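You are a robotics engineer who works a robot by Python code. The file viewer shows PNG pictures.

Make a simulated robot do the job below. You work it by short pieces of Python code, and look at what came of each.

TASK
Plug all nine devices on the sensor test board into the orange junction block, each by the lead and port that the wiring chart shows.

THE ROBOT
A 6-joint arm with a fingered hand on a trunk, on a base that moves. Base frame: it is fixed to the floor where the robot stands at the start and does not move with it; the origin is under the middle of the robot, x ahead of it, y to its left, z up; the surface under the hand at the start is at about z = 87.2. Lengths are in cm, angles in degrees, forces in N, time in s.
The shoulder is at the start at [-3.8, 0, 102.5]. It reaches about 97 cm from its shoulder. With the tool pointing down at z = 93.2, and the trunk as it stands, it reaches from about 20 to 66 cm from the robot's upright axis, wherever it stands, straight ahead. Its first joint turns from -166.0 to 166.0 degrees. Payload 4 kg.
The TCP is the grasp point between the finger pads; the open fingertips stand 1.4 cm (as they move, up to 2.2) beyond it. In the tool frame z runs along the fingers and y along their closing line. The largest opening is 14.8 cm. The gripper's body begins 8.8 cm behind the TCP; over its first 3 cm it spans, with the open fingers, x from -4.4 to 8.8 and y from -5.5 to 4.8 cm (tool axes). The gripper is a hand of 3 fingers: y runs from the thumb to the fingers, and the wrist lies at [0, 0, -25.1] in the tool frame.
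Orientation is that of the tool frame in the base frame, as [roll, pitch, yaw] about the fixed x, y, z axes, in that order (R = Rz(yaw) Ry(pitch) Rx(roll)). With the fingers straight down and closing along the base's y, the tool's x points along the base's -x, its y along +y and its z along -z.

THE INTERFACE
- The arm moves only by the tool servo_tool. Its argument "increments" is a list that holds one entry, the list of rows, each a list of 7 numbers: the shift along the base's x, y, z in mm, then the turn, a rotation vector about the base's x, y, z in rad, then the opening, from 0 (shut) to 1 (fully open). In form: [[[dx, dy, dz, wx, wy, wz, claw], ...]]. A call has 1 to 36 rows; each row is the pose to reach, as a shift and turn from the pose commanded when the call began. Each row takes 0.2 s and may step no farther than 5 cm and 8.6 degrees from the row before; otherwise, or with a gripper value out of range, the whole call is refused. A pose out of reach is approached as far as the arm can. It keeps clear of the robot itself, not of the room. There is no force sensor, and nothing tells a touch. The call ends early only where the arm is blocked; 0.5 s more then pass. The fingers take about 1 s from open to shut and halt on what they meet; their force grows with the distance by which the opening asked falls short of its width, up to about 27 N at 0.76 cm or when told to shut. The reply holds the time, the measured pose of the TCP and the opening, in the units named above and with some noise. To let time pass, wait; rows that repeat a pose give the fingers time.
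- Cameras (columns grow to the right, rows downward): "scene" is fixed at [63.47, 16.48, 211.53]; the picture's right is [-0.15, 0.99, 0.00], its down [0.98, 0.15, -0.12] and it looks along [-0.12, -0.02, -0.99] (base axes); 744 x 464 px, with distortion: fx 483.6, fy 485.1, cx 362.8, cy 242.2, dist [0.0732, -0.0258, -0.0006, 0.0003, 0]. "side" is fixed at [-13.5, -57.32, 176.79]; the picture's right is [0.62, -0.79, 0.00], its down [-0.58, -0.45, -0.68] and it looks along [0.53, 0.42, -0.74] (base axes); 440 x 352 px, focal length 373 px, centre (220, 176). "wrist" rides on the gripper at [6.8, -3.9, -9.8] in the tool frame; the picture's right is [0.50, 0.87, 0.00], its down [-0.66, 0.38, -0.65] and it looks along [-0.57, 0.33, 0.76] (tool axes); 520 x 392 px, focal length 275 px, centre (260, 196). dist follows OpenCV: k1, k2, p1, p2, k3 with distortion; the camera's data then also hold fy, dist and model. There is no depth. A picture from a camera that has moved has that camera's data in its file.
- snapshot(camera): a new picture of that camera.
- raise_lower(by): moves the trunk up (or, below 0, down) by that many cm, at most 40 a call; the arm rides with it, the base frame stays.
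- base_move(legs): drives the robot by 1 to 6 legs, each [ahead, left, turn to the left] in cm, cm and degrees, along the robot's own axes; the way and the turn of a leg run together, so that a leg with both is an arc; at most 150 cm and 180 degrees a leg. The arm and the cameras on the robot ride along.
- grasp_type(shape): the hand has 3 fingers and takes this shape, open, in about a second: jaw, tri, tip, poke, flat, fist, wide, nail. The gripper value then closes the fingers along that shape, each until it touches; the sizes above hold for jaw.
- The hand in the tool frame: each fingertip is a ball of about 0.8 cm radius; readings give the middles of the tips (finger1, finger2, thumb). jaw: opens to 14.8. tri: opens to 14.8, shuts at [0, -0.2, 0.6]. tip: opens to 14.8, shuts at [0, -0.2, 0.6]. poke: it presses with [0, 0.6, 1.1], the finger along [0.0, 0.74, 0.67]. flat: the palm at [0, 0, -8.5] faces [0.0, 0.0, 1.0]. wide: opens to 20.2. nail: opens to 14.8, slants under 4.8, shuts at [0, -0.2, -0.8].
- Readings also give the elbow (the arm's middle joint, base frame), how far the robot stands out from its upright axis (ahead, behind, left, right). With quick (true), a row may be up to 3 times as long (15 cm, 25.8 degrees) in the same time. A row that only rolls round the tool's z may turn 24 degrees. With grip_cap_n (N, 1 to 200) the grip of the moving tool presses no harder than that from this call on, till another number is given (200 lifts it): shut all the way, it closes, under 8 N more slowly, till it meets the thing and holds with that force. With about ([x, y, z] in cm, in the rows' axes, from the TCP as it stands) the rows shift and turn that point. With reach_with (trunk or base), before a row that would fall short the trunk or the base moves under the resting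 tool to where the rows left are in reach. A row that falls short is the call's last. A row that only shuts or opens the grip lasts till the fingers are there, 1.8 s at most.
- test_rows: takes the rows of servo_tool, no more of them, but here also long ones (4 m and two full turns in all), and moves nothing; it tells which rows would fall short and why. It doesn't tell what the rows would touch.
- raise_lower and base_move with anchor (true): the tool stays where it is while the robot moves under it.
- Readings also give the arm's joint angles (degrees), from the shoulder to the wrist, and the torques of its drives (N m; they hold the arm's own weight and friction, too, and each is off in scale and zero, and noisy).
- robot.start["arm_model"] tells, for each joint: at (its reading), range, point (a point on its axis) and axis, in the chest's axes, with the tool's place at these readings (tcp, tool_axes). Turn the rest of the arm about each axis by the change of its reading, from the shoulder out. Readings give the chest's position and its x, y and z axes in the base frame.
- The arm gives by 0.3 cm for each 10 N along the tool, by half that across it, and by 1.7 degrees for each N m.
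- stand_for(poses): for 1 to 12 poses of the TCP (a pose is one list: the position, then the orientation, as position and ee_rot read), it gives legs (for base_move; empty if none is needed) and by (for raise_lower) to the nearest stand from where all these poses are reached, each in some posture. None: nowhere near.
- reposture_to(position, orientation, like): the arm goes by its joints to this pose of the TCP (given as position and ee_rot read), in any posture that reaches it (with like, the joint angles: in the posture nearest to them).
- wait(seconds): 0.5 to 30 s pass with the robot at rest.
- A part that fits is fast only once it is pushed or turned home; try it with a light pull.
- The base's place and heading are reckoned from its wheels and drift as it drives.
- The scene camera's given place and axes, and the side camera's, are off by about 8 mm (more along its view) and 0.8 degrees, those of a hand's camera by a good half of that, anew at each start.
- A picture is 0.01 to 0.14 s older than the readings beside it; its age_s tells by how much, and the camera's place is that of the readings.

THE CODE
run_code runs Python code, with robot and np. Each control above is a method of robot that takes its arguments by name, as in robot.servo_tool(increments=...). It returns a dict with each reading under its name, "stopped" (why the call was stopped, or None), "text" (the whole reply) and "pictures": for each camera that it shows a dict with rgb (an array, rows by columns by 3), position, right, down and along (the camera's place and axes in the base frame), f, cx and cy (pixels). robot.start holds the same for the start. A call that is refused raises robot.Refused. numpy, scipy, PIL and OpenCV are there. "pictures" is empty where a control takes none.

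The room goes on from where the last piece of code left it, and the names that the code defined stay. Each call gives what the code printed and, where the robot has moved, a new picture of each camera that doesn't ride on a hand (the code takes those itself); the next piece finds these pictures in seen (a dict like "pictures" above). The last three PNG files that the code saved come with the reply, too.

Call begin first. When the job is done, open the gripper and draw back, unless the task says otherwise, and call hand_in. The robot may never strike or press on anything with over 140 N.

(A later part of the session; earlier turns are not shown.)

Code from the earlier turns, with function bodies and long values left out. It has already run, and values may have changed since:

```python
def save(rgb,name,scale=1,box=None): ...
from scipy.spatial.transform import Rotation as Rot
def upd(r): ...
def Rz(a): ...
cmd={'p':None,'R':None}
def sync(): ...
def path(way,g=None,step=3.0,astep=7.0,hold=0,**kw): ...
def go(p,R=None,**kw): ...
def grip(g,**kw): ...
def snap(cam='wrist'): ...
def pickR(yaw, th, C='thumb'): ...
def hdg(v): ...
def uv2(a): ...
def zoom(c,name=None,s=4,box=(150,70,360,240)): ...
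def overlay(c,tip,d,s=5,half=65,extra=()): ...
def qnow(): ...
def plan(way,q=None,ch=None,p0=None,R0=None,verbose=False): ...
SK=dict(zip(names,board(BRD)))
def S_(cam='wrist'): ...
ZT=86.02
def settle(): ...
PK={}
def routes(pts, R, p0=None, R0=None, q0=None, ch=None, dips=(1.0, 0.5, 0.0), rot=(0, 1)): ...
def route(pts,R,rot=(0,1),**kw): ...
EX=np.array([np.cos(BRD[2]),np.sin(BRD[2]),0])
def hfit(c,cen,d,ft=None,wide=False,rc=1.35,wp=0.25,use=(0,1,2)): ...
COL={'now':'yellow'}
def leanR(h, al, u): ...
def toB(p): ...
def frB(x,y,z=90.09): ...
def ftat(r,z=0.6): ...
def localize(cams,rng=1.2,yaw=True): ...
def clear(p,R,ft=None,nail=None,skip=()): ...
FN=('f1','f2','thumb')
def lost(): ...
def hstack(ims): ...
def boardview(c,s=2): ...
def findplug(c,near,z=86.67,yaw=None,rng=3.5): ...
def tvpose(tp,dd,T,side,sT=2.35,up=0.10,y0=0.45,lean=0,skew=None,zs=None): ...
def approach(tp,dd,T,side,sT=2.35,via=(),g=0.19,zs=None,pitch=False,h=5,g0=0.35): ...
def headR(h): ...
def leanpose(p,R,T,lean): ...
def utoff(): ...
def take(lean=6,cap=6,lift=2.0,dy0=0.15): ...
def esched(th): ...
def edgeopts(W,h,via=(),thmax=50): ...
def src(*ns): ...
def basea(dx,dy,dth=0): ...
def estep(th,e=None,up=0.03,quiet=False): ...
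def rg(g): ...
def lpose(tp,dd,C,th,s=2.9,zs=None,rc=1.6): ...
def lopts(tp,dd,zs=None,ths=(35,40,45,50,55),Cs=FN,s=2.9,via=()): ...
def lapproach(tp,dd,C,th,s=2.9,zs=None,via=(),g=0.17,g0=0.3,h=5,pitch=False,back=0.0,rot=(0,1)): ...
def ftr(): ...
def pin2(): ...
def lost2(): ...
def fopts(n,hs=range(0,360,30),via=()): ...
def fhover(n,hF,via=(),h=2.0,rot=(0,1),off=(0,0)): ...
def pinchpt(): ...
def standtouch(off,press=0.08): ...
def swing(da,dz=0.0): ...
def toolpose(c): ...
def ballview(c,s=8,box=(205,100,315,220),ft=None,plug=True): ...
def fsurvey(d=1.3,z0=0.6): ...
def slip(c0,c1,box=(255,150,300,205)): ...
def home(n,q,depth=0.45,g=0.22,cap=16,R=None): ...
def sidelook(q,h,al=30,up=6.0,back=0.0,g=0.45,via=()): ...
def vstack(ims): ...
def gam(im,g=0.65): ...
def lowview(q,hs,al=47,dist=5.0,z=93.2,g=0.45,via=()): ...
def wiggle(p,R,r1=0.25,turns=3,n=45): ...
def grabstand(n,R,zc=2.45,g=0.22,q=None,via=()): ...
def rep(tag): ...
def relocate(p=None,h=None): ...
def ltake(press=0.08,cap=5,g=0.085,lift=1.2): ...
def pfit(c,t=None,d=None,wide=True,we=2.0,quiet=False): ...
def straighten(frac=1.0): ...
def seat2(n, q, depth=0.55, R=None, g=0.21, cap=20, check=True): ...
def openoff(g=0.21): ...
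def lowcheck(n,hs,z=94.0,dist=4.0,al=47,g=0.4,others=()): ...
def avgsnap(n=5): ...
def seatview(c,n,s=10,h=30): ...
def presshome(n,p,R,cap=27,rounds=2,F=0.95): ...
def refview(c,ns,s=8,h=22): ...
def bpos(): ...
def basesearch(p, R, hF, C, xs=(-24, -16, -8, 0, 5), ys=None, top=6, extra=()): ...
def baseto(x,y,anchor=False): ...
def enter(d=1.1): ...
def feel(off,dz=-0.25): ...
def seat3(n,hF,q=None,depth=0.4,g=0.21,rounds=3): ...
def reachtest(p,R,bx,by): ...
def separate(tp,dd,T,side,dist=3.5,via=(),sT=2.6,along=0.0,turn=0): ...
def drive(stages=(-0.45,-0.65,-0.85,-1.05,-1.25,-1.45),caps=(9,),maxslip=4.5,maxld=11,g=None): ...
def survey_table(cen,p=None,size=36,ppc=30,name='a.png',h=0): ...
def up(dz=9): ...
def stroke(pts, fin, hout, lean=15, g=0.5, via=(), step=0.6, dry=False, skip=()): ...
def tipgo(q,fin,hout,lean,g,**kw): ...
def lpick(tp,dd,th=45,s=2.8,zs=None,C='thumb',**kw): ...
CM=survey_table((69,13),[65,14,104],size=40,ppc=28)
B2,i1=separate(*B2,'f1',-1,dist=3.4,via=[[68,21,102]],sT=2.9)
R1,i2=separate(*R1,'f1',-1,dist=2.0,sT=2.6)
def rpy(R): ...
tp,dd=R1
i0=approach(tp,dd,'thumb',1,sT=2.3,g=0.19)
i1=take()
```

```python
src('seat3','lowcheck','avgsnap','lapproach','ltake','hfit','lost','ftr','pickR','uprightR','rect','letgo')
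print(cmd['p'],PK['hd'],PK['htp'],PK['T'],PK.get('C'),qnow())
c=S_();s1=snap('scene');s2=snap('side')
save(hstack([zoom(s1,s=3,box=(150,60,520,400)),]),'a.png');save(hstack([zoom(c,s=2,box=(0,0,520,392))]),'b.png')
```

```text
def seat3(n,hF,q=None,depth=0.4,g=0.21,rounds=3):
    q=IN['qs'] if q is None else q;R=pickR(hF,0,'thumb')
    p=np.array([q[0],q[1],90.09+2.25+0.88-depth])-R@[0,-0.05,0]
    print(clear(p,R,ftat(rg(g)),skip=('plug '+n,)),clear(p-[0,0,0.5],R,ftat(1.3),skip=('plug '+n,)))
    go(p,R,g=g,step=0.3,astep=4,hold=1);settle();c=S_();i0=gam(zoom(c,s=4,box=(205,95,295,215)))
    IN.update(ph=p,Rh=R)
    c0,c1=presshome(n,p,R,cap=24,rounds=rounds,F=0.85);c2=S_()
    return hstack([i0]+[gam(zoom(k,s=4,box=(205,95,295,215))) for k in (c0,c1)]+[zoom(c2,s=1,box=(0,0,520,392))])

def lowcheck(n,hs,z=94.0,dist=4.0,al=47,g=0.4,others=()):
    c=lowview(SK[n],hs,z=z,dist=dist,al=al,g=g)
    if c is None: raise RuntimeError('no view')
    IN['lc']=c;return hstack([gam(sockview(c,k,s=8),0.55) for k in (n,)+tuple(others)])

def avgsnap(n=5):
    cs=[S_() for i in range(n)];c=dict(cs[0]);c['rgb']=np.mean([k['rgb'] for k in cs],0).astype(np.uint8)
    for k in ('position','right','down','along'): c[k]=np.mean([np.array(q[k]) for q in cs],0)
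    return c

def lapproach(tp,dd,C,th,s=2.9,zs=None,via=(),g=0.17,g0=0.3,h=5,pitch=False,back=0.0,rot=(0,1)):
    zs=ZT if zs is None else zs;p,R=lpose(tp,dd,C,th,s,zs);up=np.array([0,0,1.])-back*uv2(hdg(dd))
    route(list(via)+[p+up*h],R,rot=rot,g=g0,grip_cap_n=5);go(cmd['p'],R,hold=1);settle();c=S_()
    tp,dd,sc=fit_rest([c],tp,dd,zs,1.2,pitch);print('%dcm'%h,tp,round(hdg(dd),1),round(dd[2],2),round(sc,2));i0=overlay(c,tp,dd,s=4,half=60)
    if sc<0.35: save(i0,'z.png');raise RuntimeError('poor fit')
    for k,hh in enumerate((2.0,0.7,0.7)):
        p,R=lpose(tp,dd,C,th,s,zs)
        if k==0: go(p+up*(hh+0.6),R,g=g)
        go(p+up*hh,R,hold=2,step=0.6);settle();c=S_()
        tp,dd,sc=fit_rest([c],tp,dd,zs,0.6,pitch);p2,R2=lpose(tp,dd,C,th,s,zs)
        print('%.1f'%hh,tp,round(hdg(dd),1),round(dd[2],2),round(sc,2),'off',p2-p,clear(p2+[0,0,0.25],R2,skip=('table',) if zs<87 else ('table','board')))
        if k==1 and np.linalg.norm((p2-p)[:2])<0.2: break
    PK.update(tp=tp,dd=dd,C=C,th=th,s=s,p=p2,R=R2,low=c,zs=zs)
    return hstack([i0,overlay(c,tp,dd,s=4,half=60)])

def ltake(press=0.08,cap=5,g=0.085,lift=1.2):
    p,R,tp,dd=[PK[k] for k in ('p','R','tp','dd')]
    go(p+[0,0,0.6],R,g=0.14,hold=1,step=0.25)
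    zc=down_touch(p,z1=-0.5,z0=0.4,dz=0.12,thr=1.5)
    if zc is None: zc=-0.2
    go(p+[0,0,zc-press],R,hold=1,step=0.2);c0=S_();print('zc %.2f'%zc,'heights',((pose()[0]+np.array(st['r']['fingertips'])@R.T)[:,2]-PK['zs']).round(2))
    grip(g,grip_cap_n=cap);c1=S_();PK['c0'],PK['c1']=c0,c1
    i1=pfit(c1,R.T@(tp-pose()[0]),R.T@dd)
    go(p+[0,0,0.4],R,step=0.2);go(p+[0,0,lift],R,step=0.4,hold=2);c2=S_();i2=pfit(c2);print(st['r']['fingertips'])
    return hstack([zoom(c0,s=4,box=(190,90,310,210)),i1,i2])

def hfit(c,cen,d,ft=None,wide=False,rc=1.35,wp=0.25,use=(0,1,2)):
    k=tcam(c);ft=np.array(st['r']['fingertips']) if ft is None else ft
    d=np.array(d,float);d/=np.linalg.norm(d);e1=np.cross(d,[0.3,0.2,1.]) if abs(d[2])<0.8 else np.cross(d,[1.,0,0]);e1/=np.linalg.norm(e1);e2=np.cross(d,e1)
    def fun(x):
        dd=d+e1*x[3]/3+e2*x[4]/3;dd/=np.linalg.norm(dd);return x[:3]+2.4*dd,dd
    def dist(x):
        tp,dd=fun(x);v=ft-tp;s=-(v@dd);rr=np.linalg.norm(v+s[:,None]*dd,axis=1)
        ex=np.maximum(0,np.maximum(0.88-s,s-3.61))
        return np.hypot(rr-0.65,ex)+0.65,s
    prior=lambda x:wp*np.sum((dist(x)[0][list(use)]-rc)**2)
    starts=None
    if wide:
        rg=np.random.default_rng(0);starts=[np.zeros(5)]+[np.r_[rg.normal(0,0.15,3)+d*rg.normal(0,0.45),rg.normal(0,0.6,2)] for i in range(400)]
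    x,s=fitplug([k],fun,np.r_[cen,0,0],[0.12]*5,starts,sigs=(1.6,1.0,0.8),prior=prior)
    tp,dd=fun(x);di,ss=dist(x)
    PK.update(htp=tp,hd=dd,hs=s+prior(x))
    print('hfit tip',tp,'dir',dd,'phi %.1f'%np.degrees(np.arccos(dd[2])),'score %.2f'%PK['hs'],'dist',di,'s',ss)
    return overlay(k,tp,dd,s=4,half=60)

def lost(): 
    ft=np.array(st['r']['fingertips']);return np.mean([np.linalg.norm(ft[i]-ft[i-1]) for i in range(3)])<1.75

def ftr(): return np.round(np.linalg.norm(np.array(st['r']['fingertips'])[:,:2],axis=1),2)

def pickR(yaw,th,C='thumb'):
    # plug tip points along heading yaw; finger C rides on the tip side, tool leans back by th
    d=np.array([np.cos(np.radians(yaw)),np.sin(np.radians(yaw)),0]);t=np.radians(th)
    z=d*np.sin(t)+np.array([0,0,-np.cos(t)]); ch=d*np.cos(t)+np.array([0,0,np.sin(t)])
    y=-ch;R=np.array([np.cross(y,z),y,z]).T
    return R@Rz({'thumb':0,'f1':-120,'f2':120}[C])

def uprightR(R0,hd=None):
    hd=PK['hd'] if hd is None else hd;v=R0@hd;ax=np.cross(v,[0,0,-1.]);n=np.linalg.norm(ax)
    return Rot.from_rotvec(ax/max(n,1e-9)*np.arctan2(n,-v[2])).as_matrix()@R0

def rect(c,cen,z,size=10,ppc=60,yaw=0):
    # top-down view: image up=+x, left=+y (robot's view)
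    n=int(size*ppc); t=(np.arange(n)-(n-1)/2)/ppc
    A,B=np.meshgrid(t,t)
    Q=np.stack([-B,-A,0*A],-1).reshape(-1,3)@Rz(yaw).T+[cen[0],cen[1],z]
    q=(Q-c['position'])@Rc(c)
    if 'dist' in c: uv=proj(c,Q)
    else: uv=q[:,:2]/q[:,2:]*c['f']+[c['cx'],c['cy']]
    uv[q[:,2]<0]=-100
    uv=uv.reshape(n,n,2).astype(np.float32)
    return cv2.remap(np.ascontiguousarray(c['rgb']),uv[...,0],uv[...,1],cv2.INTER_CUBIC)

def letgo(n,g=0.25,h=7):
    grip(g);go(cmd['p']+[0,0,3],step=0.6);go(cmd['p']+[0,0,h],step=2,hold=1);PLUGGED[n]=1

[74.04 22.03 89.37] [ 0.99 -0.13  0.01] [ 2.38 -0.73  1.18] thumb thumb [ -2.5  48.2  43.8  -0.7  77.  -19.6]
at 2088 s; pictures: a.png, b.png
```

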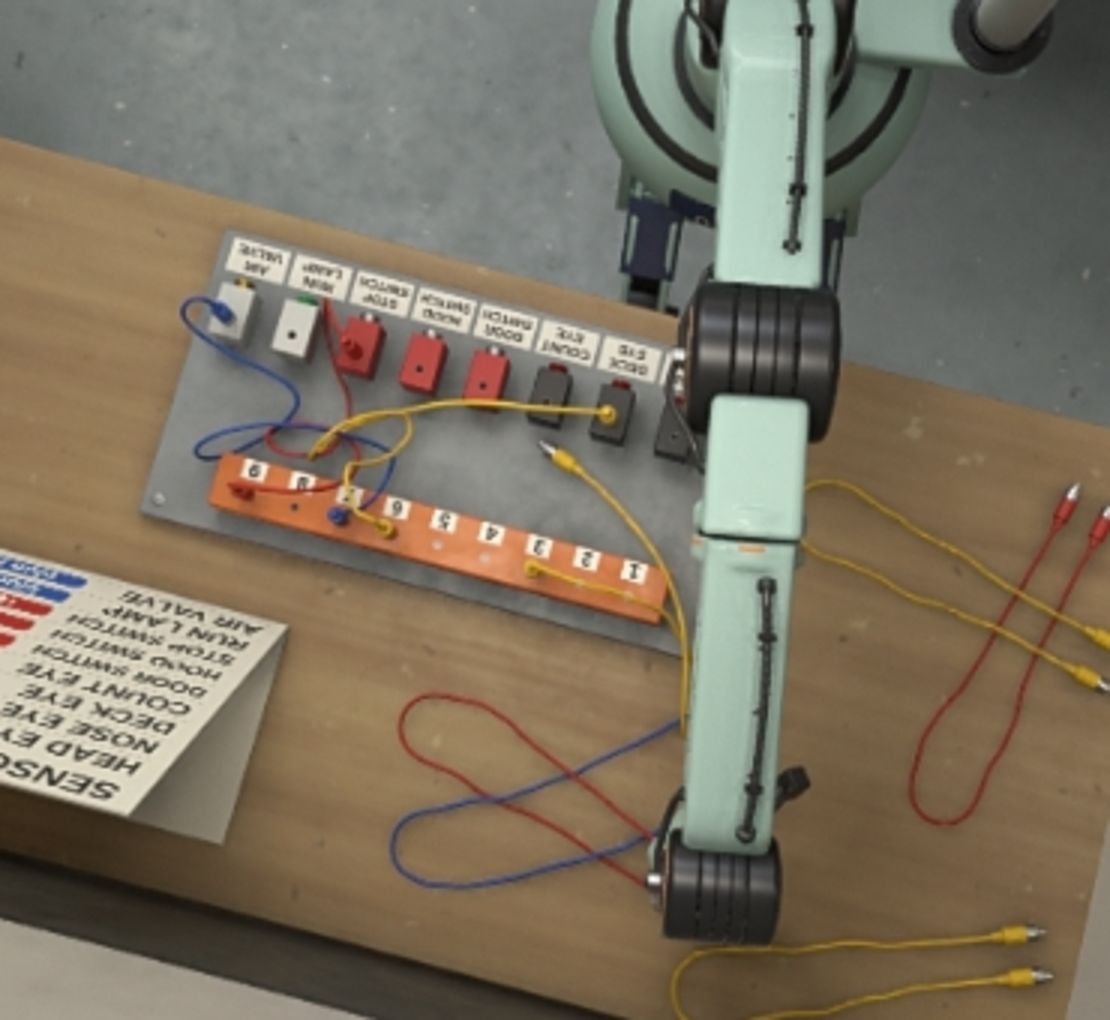

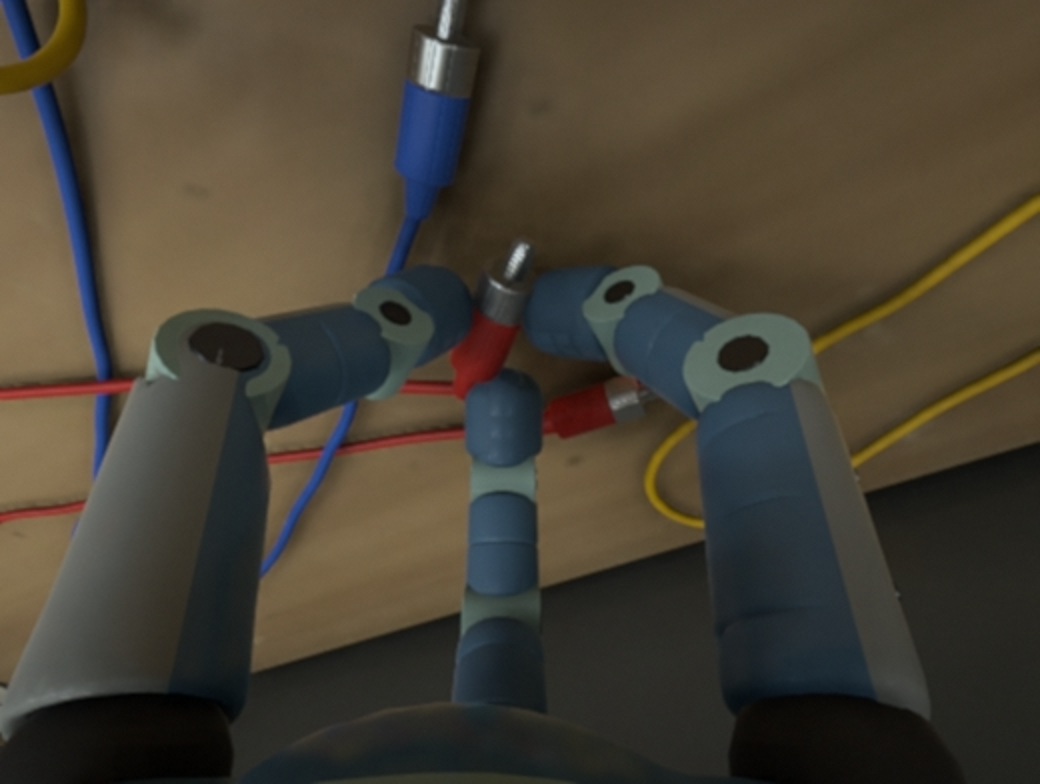

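```python
way=[([73,21,93],headR(130)),([68,15,95],headR(180)),([62,7,93],headR(222)),([60.5,-1,91],headR(235))]
bad,Q=plan(way);print(bad,Q[-1].round(),Q[:,5].min())
ims=[]
for w in way[:3]:
    path([w],step=1.5,astep=6,hold=1);c=S_();print(lost(),ftr());ims.append(zoom(c,s=1,box=(0,0,520,392)))
    if lost(): break
save(hstack(ims),'b.png');save(zoom(snap('scene'),s=3,box=(150,60,520,400)),'a.png')
```

```text
None [  22.   29.   79.    4.   62. -161.] -160.75910097734953
False [1.51 1.7  1.62]
False [1.51 1.7  1.62]
False [1.51 1.7  1.62]
at 2093 s; pictures: scene, side, b.png, a.png
```

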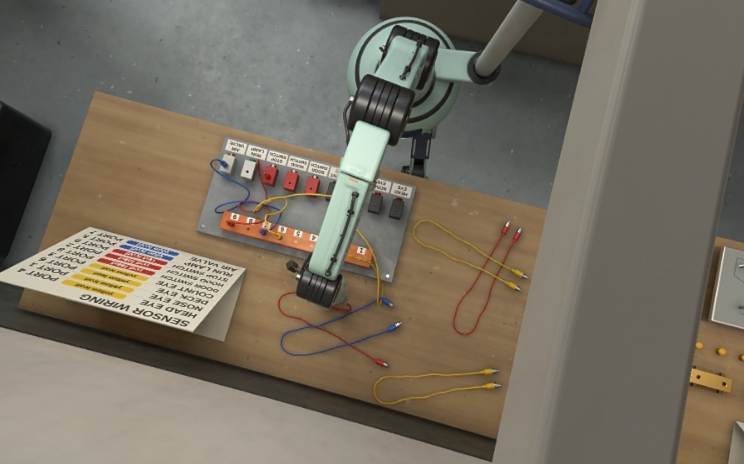

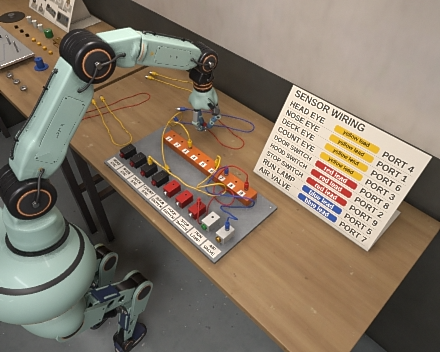

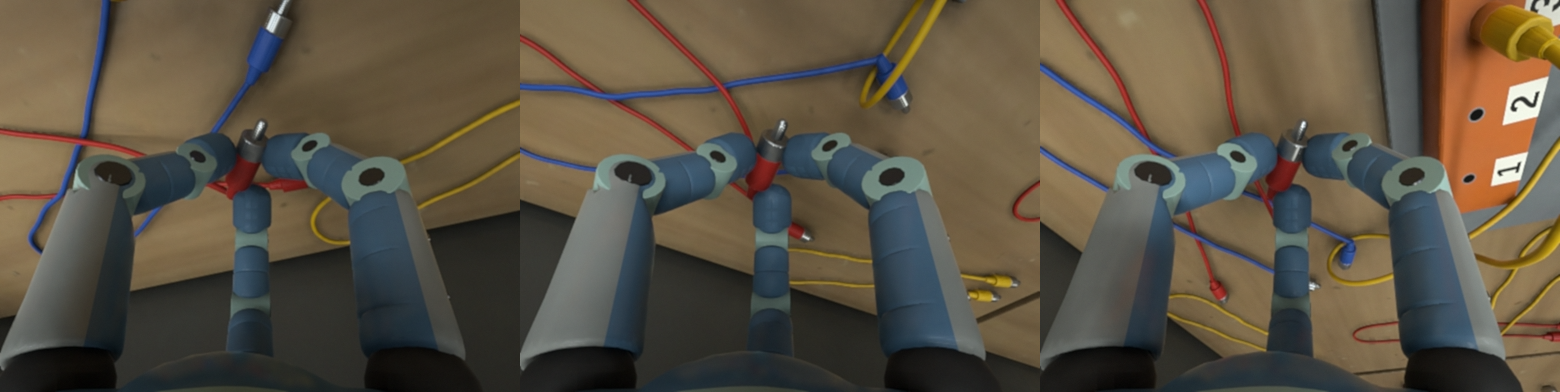

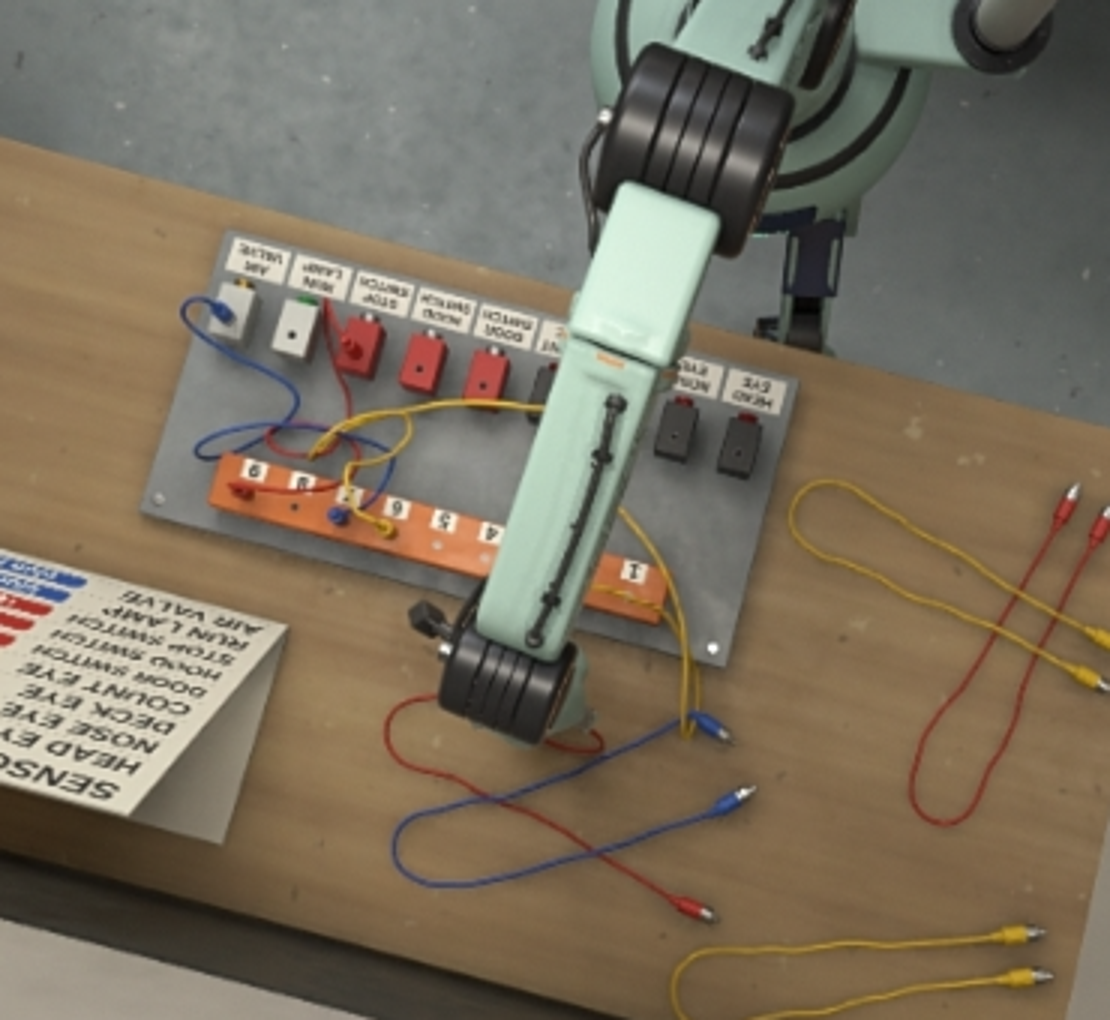

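```python
path([([60.8,-1,91],headR(233))],step=1.2,astep=6)
bad,Q=plan([([60,-5,88],headR(235))]);print(bad,Q[-1].round(),clear(np.array([60,-5,88.]),headR(235)),toB(np.array([58.6,-7,87])))
path([([60,-5,89],headR(235))],step=1.0,hold=1);c=S_();print(lost(),ftr())
im=hfit(c,PK['htp']-2.4*PK['hd'],PK['hd'],rc=1.33,wide=True,wp=0.12)
save(hstack([im,zoom(c,s=2,box=(0,0,520,392))]),'b.png');save(zoom(snap('scene'),s=3,box=(150,60,520,400)),'a.png')
```

```text
None [  25.   33.   78.    5.   60. -165.] (0.78, 'table', 14) [ 8.07 -2.52 87.  ]
True [0.63 0.71 0.63]
hfit tip [ 1.29 -1.29  0.48] dir [ 0.88 -0.4  -0.25] phi 104.4 score 0.43 dist [1.24 0.91 1.08] s [1.4  2.36 1.4 ]
at 2097 s; pictures: scene, side, b.png, a.png
```

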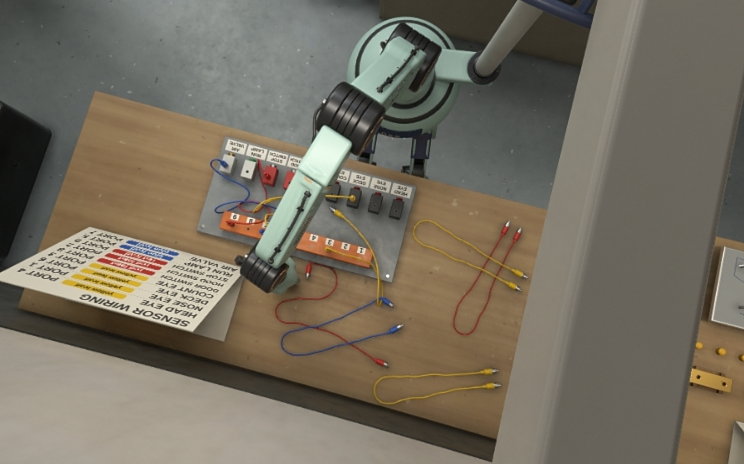

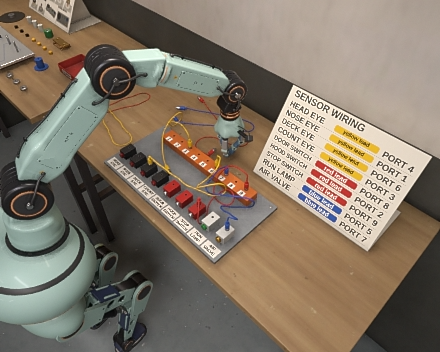

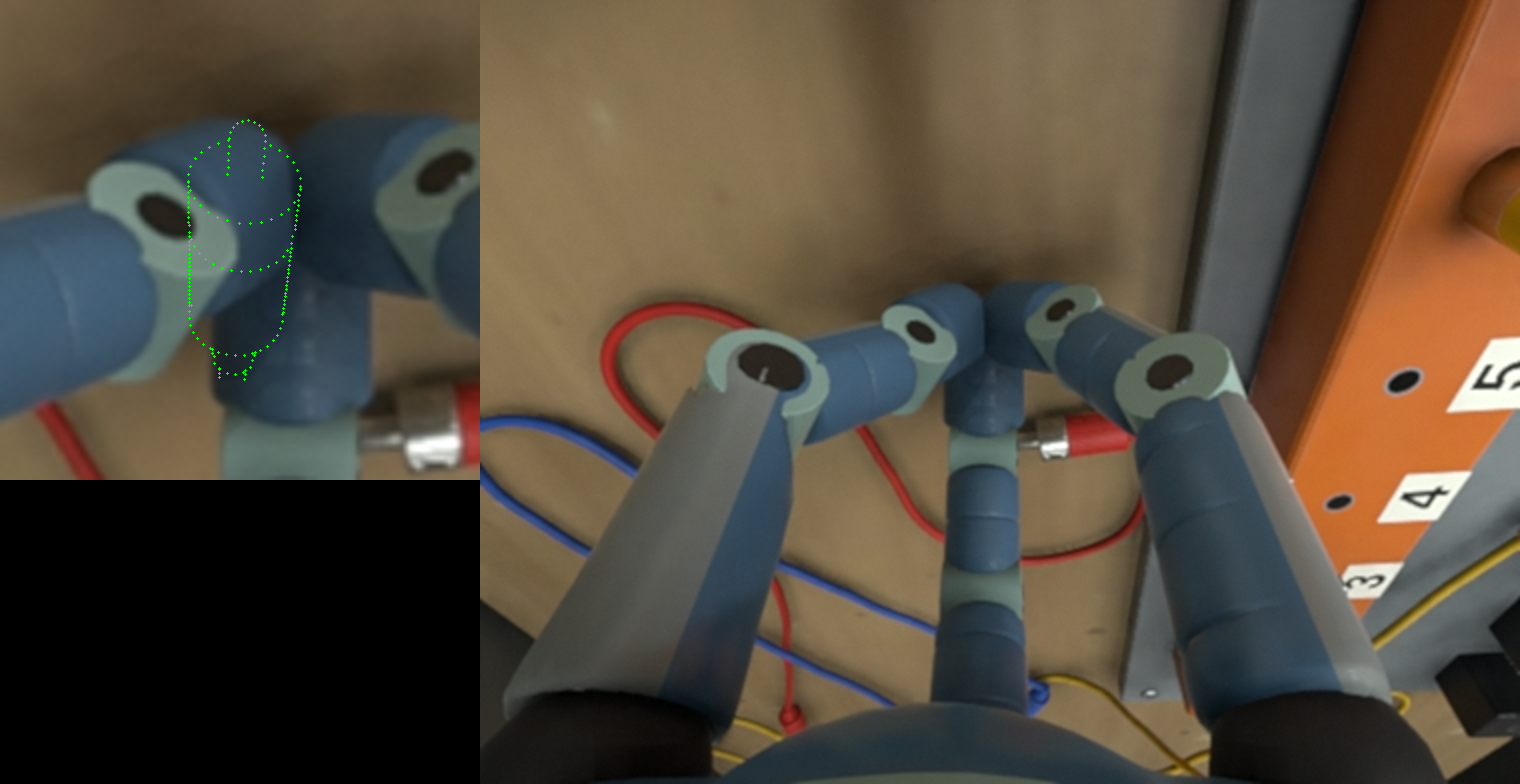

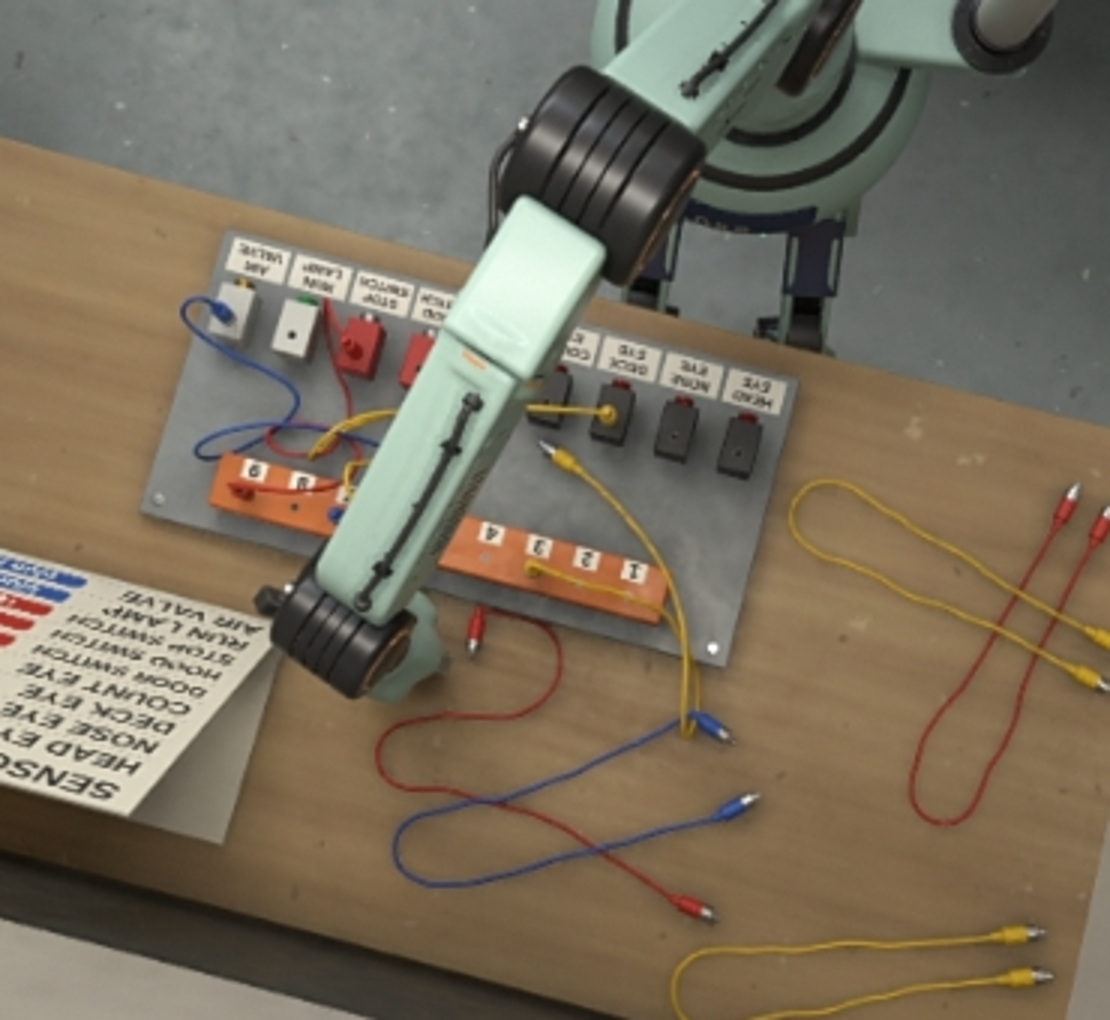

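```python
go(cmd['p']+[0,0,5],g=0.3,step=2);route([[59,3,99]],pickR(0,0),g=0.7);settle();c=S_();localize([c],0.8)
tp,dd=findplug(c,(60,2),yaw=-10);print(toB(tp),toB(tp-3.6*dd));save(hstack([overlay(c,tp,dd,s=4,half=60),boardview(c,2)]),'b.png')
lopts(tp,dd,ths=(35,40,45),s=2.8);print(hdg(EX),qnow())
```

```text
board shift [ 0.03 -0.24] yaw 0.09 n 3 res med 0.04 max 0.05
plug [60.18  0.1  86.67] -2.3 0.72
[ 8.56  4.96 86.67] [ 4.98  4.59 86.67]
f1 35 (-1.32, 'block', 19) (-1.33, 'block', 19) (118, array([ 27.,  16., 120.,  86.,  18., -43.]), None)
f1 40 (-1.69, 'block', 19) (-1.57, 'block', 19) (118, array([ 28.,  16., 123., 108.,  21., -66.]), None)
f1 45 (-1.91, 'block', 19) (-1.78, 'block', 19) (118, array([ 29.,  16., 127., 123.,  27., -82.]), None)
f2 35 (-1.32, 'block', 5) (-1.33, 'block', 5) (238, array([  27.,   16.,  120.,   86.,   18., -163.]), None)
f2 40 (-1.69, 'block', 5) (-1.57, 'block', 5) (238, array([  28.,   16.,  123.,  108.,   21., -186.]), 'limit')
f2 45 (-1.91, 'block', 5) (-1.78, 'block', 5) None
thumb 35 (-1.32, 'block', 12) (-1.33, 'block', 12) (-2, array([ 27.,  16., 120.,  86.,  18.,  77.]), None)
thumb 40 (-1.69, 'block', 12) (-1.57, 'block', 12) None
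thumb 45 (-1.91, 'block', 12) (-1.78, 'block', 12) None
-8.200095304869123 [ 18.6  20.3  80.    3.6  69.5 160.1]
at 2110 s; pictures: scene, side, b.png
```

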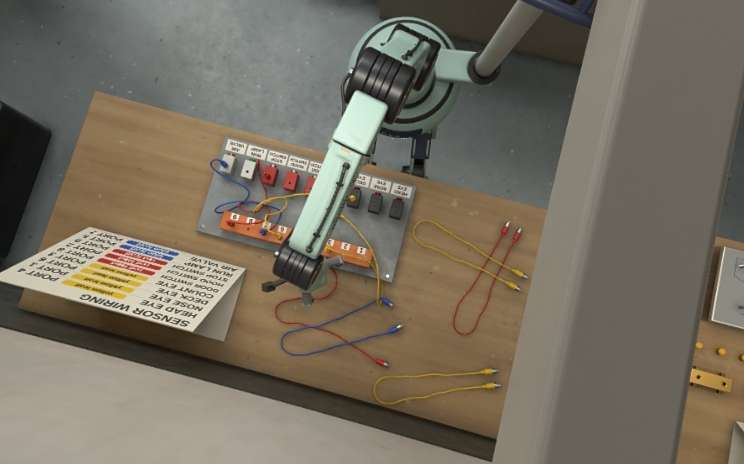

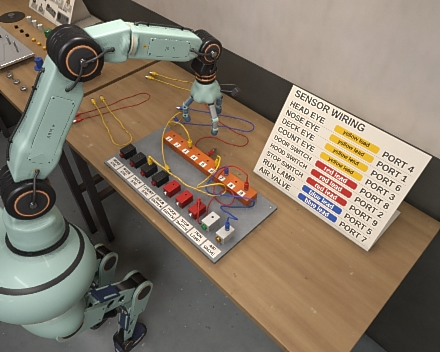

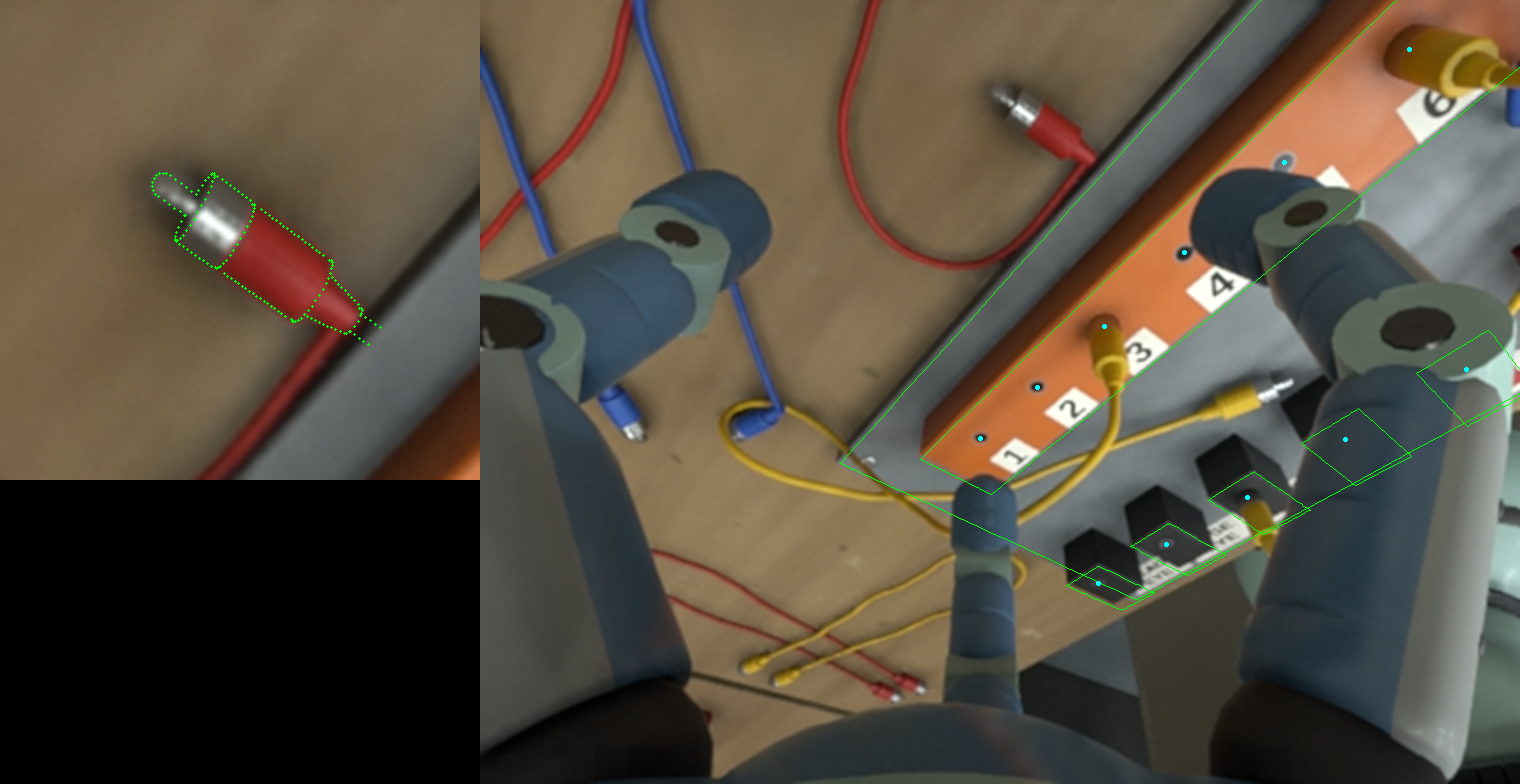

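```python
for T in FN:
    for side in (1,-1):
        p,R=tvpose(tp,dd,T,side,2.3,zs=ZT);w,Q,d=routes([p+[0,0,5]],R)
        p1,R1=leanpose(p,R,T,6)
        print(T,side,clear(p+[0,0,.15],R,ftat(rg(0.19)),skip=('table',)),clear(p1+[0,0,.15],R1,ftat(rg(0.19)),skip=('table',)),(round(d),Q[-1].round()) if w else None)
for t_,h_ in [((60,-5),-95),((61,-5),-110),((62,-4),-120),((60,-5),-80)]:
    t2=np.array([*t_,86.67]);p,R=lpose(t2,uv2(h_),'thumb',45,2.8);print(t_,h_,toB(t2),clear(p+[0,0,0.3],R,ftat(rg(0.18)),False,skip=('table',)))
```

```text
f1 1 (-0.23, 'block', 18) (0.08, 'board', 14) (198, array([ 22.,  24.,  86.,   5.,  60., -42.]))
f1 -1 (-0.48, 'block', 11) (-0.22, 'block', 10) (38, array([ 21.,  23.,  87.,   4.,  60., 119.]))
f2 1 (-0.23, 'block', 4) (0.08, 'board', 0) (318, array([  22.,   24.,   86.,    5.,   60., -162.]))
f2 -1 (-0.48, 'block', 18) (-0.22, 'block', 17) (158, array([21., 23., 87.,  4., 60., -1.]))
thumb 1 (-0.23, 'block', 11) (0.08, 'board', 7) (78, array([22., 24., 86.,  5., 60., 78.]))
thumb -1 (-0.48, 'block', 4) (-0.22, 'block', 3) (278, array([  21.,   23.,   87.,    4.,   60., -121.]))
(60, -5) -95 [ 9.11 -0.11 86.67] (1.13, 'board', 4)
(61, -5) -110 [10.1   0.03 86.67] (3.26, 'board', 5)
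(62, -4) -120 [10.95  1.16 86.67] (5.36, 'board', 5)
(60, -5) -80 [ 9.11 -0.11 86.67] (-0.06, 'block', 5)
at 2110 s; pictures: none, as the robot has not moved
```

```python
im=approach(tp,dd,'thumb',1,sT=2.15,g=0.18,g0=0.25);save(hstack([im,zoom(PK['low'],s=2,box=(0,0,520,392))]),'b.png')
```

```text
5cm [60.2   0.27 86.67] -1.5 -0.0 0.71
2.0 [60.1   0.26 86.67] -1.6 -0.0 0.64 off [-0.1 -0.   0. ] (-0.13, 'board', 8)
0.4 [60.24  0.36 86.67] -1.1 -0.0 0.63 off [0.14 0.08 0.  ] (0.11, 'block', 11)
at 2118 s; pictures: scene, side, b.png
```

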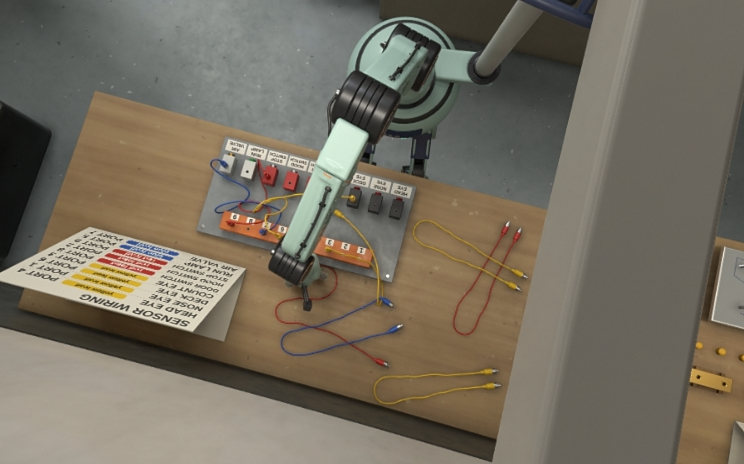

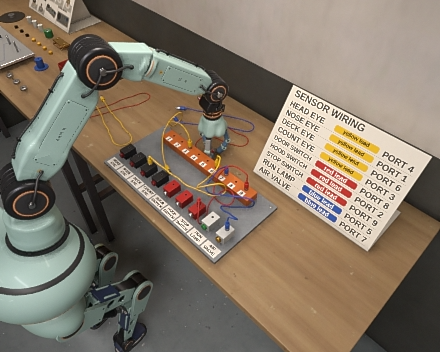

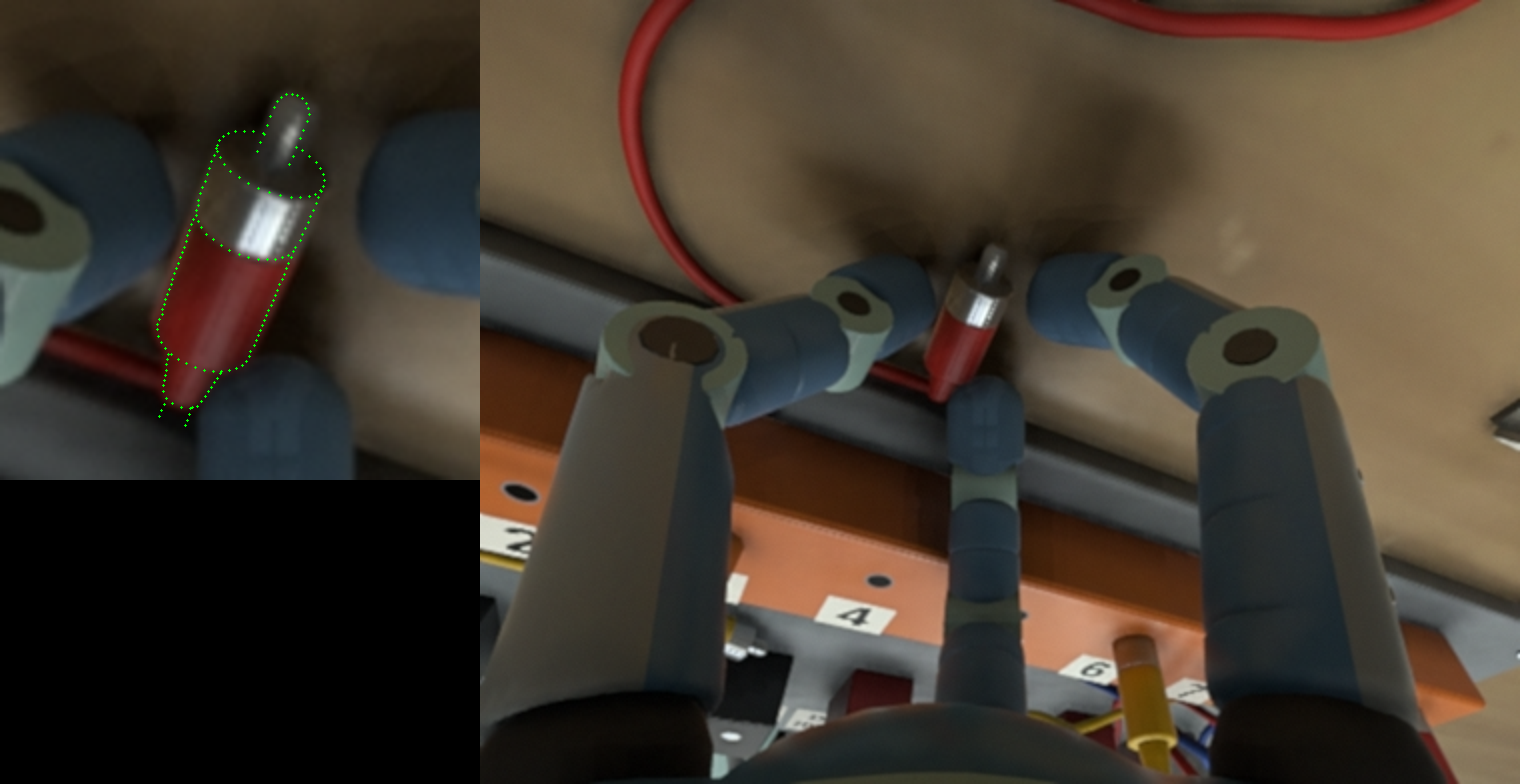

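```python
im=take(lift=0.8);p0=cmd['p'].copy();R0=cmd['R'].copy();h0=hdg(R0@PK['hd']);print(p0,h0)
way=[(p0+[2,-0.3,0],Rz(-15)@R0),(p0+[3.5,-1.3,0],Rz(-55)@R0),(p0+[4,-3.0,0],Rz(-97)@R0)]
bad,Q=plan(way);print(bad,Q[-1].round(),[clear(*w,skip=('table',)) for w in way])
save(im,'b.png')
```

```text
press 0.36 0.39 cap2 [ 1.33  0.79 -1.43  0.88 -0.03 -1.8 ] cap [ 1.19  0.69 -1.2   0.81  0.01 -1.74]
hfit tip [ 2.26 -0.69  1.02] dir [ 1.   -0.03  0.01] phi 89.2 score 0.57 dist [1.53 1.43 1.13] s [1.49 3.11 2.22]
U-T offset 0.73 (T 2.22 U 1.49 L 3.11) pinch s 1.86 off 0.53 gap 2.54
[57.98 -0.19 88.17] -9.32083793474814
limit [ 22.8   34.14  74.7    4.77  61.24 173.14] [ 23.  34.  75.   5.  61. 173.] [(2.17, 'block', 12), (3.9, 'block', 12), (3.92, 'chart', 22)]
at 2125 s; pictures: scene, side, b.png
```

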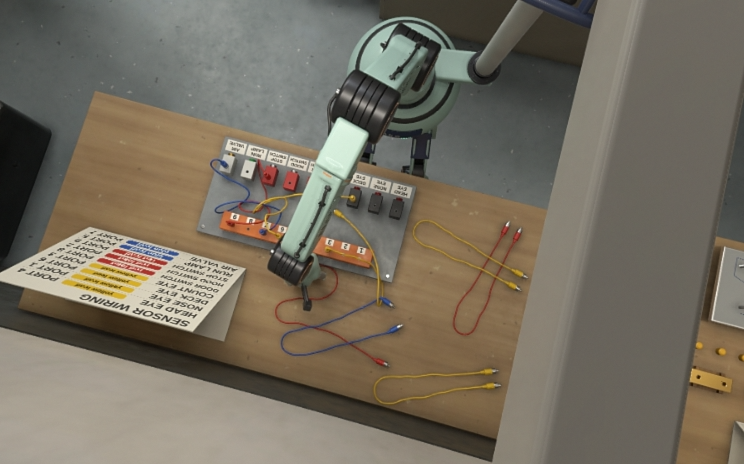

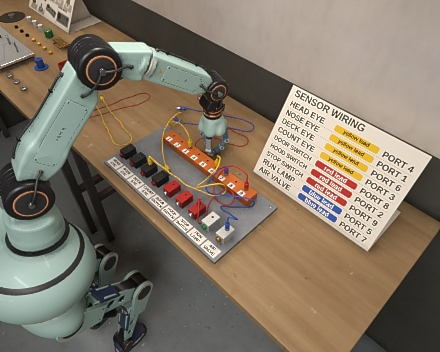

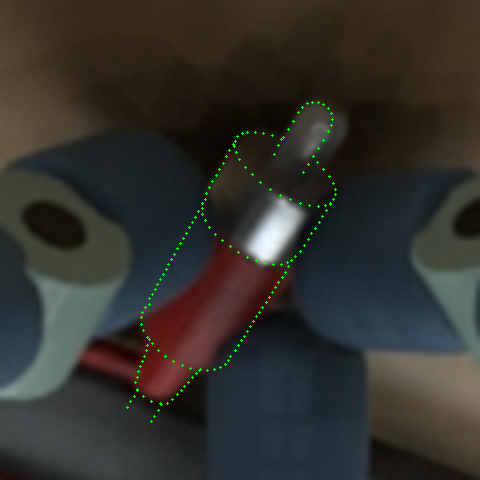

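```python
way[-1]=(p0+[4,-3.0,-0.3],Rz(-93)@R0);print(plan(way)[0])
path(way,step=0.6,astep=5,hold=1);print(lost(),ftr())
go(cmd['p']+[0,0,-0.45],step=0.2,hold=1);grip(0.19);go(cmd['p']+[0,0,2],step=0.6);go(cmd['p']+[0,0,4],cmd['R']@Rz(-10),g=0.5,hold=1);settle();c=S_()
tp,dd=findplug(c,(62,-3),yaw=-100);print(toB(tp));save(hstack([overlay(c,tp,dd,s=4,half=60),boardview(c,2)]),'b.png')
p,R=lpose(tp,dd,'thumb',45,2.8);print(clear(p+[0,0,0.3],R,ftat(rg(0.18)),False,skip=('table',)))
o=basesearch(p,R,hdg(dd),'thumb')
```

```text
None
False [1.08 1.08 1.59]
plug [63.07 -4.82 86.67] -69.3 0.75
[12.12  0.5  86.67]
(1.34, 'board', 5)
thumb (np.float64(15.9), np.float64(8.3), np.int64(20), 31, array([  6.,  28., 101., -70.,  41., -61.]))
thumb (np.float64(15.5), np.float64(7.3), np.int64(14), 36, array([ -1.,  29.,  99., -67.,  46., -59.]))
thumb (np.float64(15.5), np.float64(3.3), np.int64(20), 34, array([  6.,  34.,  89., -64.,  44., -69.]))
thumb (np.float64(15.5), np.float64(9.3), np.int64(26), 26, array([ 13.,  28., 101., -72.,  36., -64.]))
thumb (np.float64(15.4), np.float64(4.3), np.int64(26), 29, array([ 12.,  34.,  89., -65.,  39., -72.]))
thumb (np.float64(15.3), np.float64(2.3), np.int64(14), 39, array([ -1.,  35.,  87., -62.,  49., -67.]))
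at 2134 s; pictures: scene, side, b.png
```

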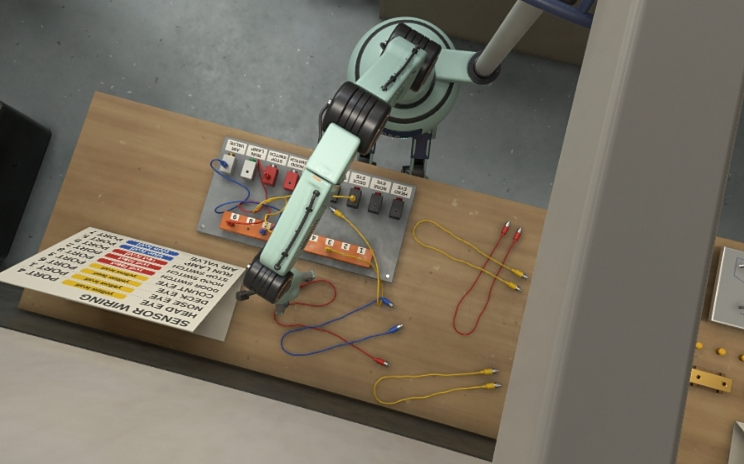

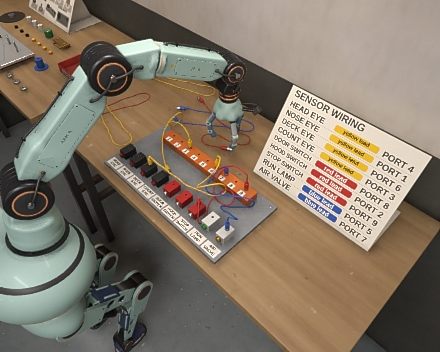

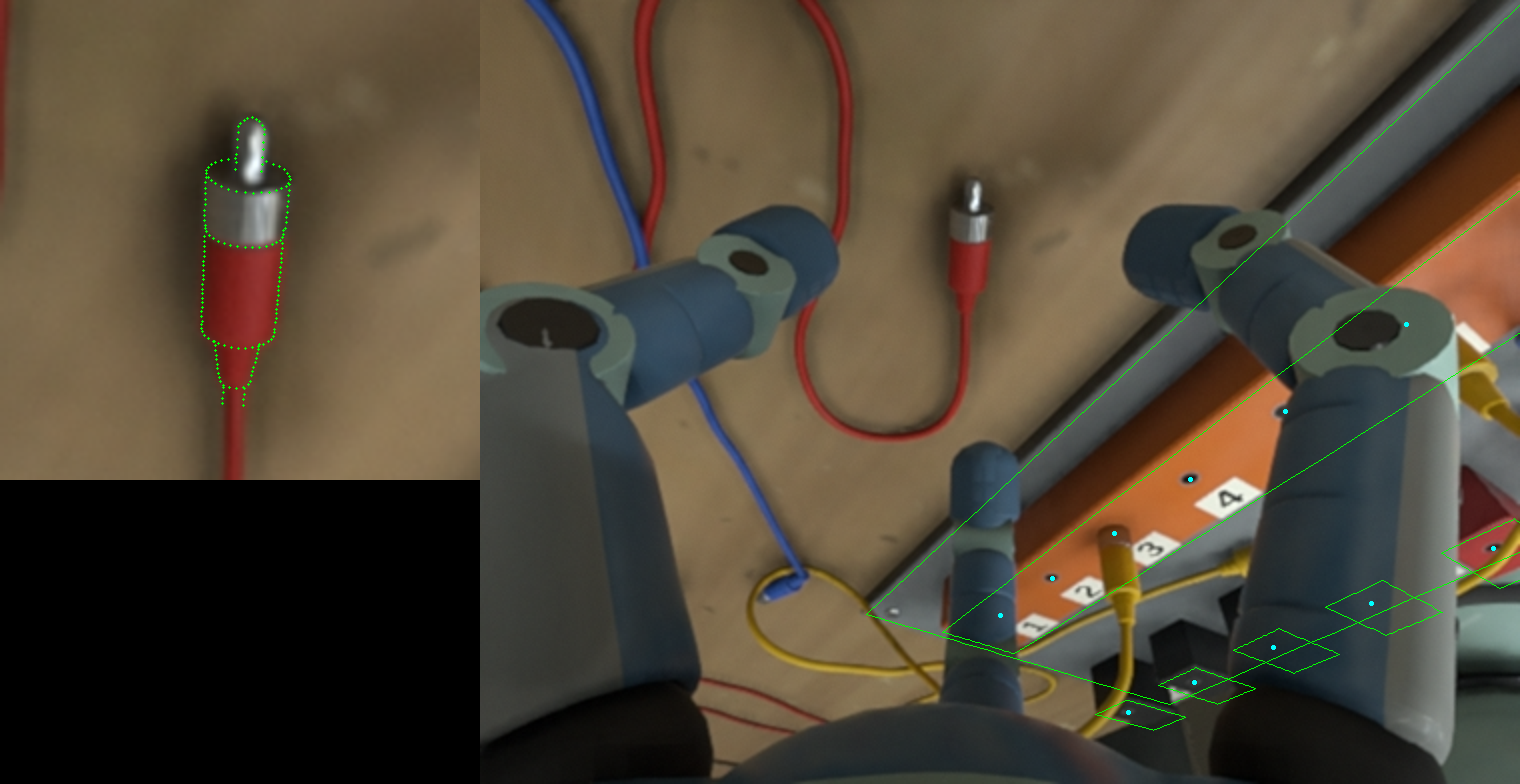

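```python
up(9);route([[56,0,103]],pickR(200,0),g=0.6);baseto(7,9);print(bpos())
route([frB(3,-8,102)],leanR(0,0,[-0.87,0.5])@Rz(-40),g=1.0);settle();c=avgsnap(3);localize([c],1.6);localize([c],0.6);save(boardview(c,3),'b.png');print(qnow(),SK['p8'])
```

```text
[7.13, 8.79, -0.2] [53.83, -10.52, 102.83] None
[ 7.13  8.79 -0.2 ]
board shift [-0.11 -0.12] yaw -0.09 n 3 res med 0.03 max 0.04
board shift [-0.   -0.02] yaw 0.01 n 2 res med 0.01 max 0.01
[  25.4   16.2   82.2    5.2   71.8 -127.1] [ 49.07 -16.19  90.09]
at 2148 s; pictures: scene, side, b.png
```

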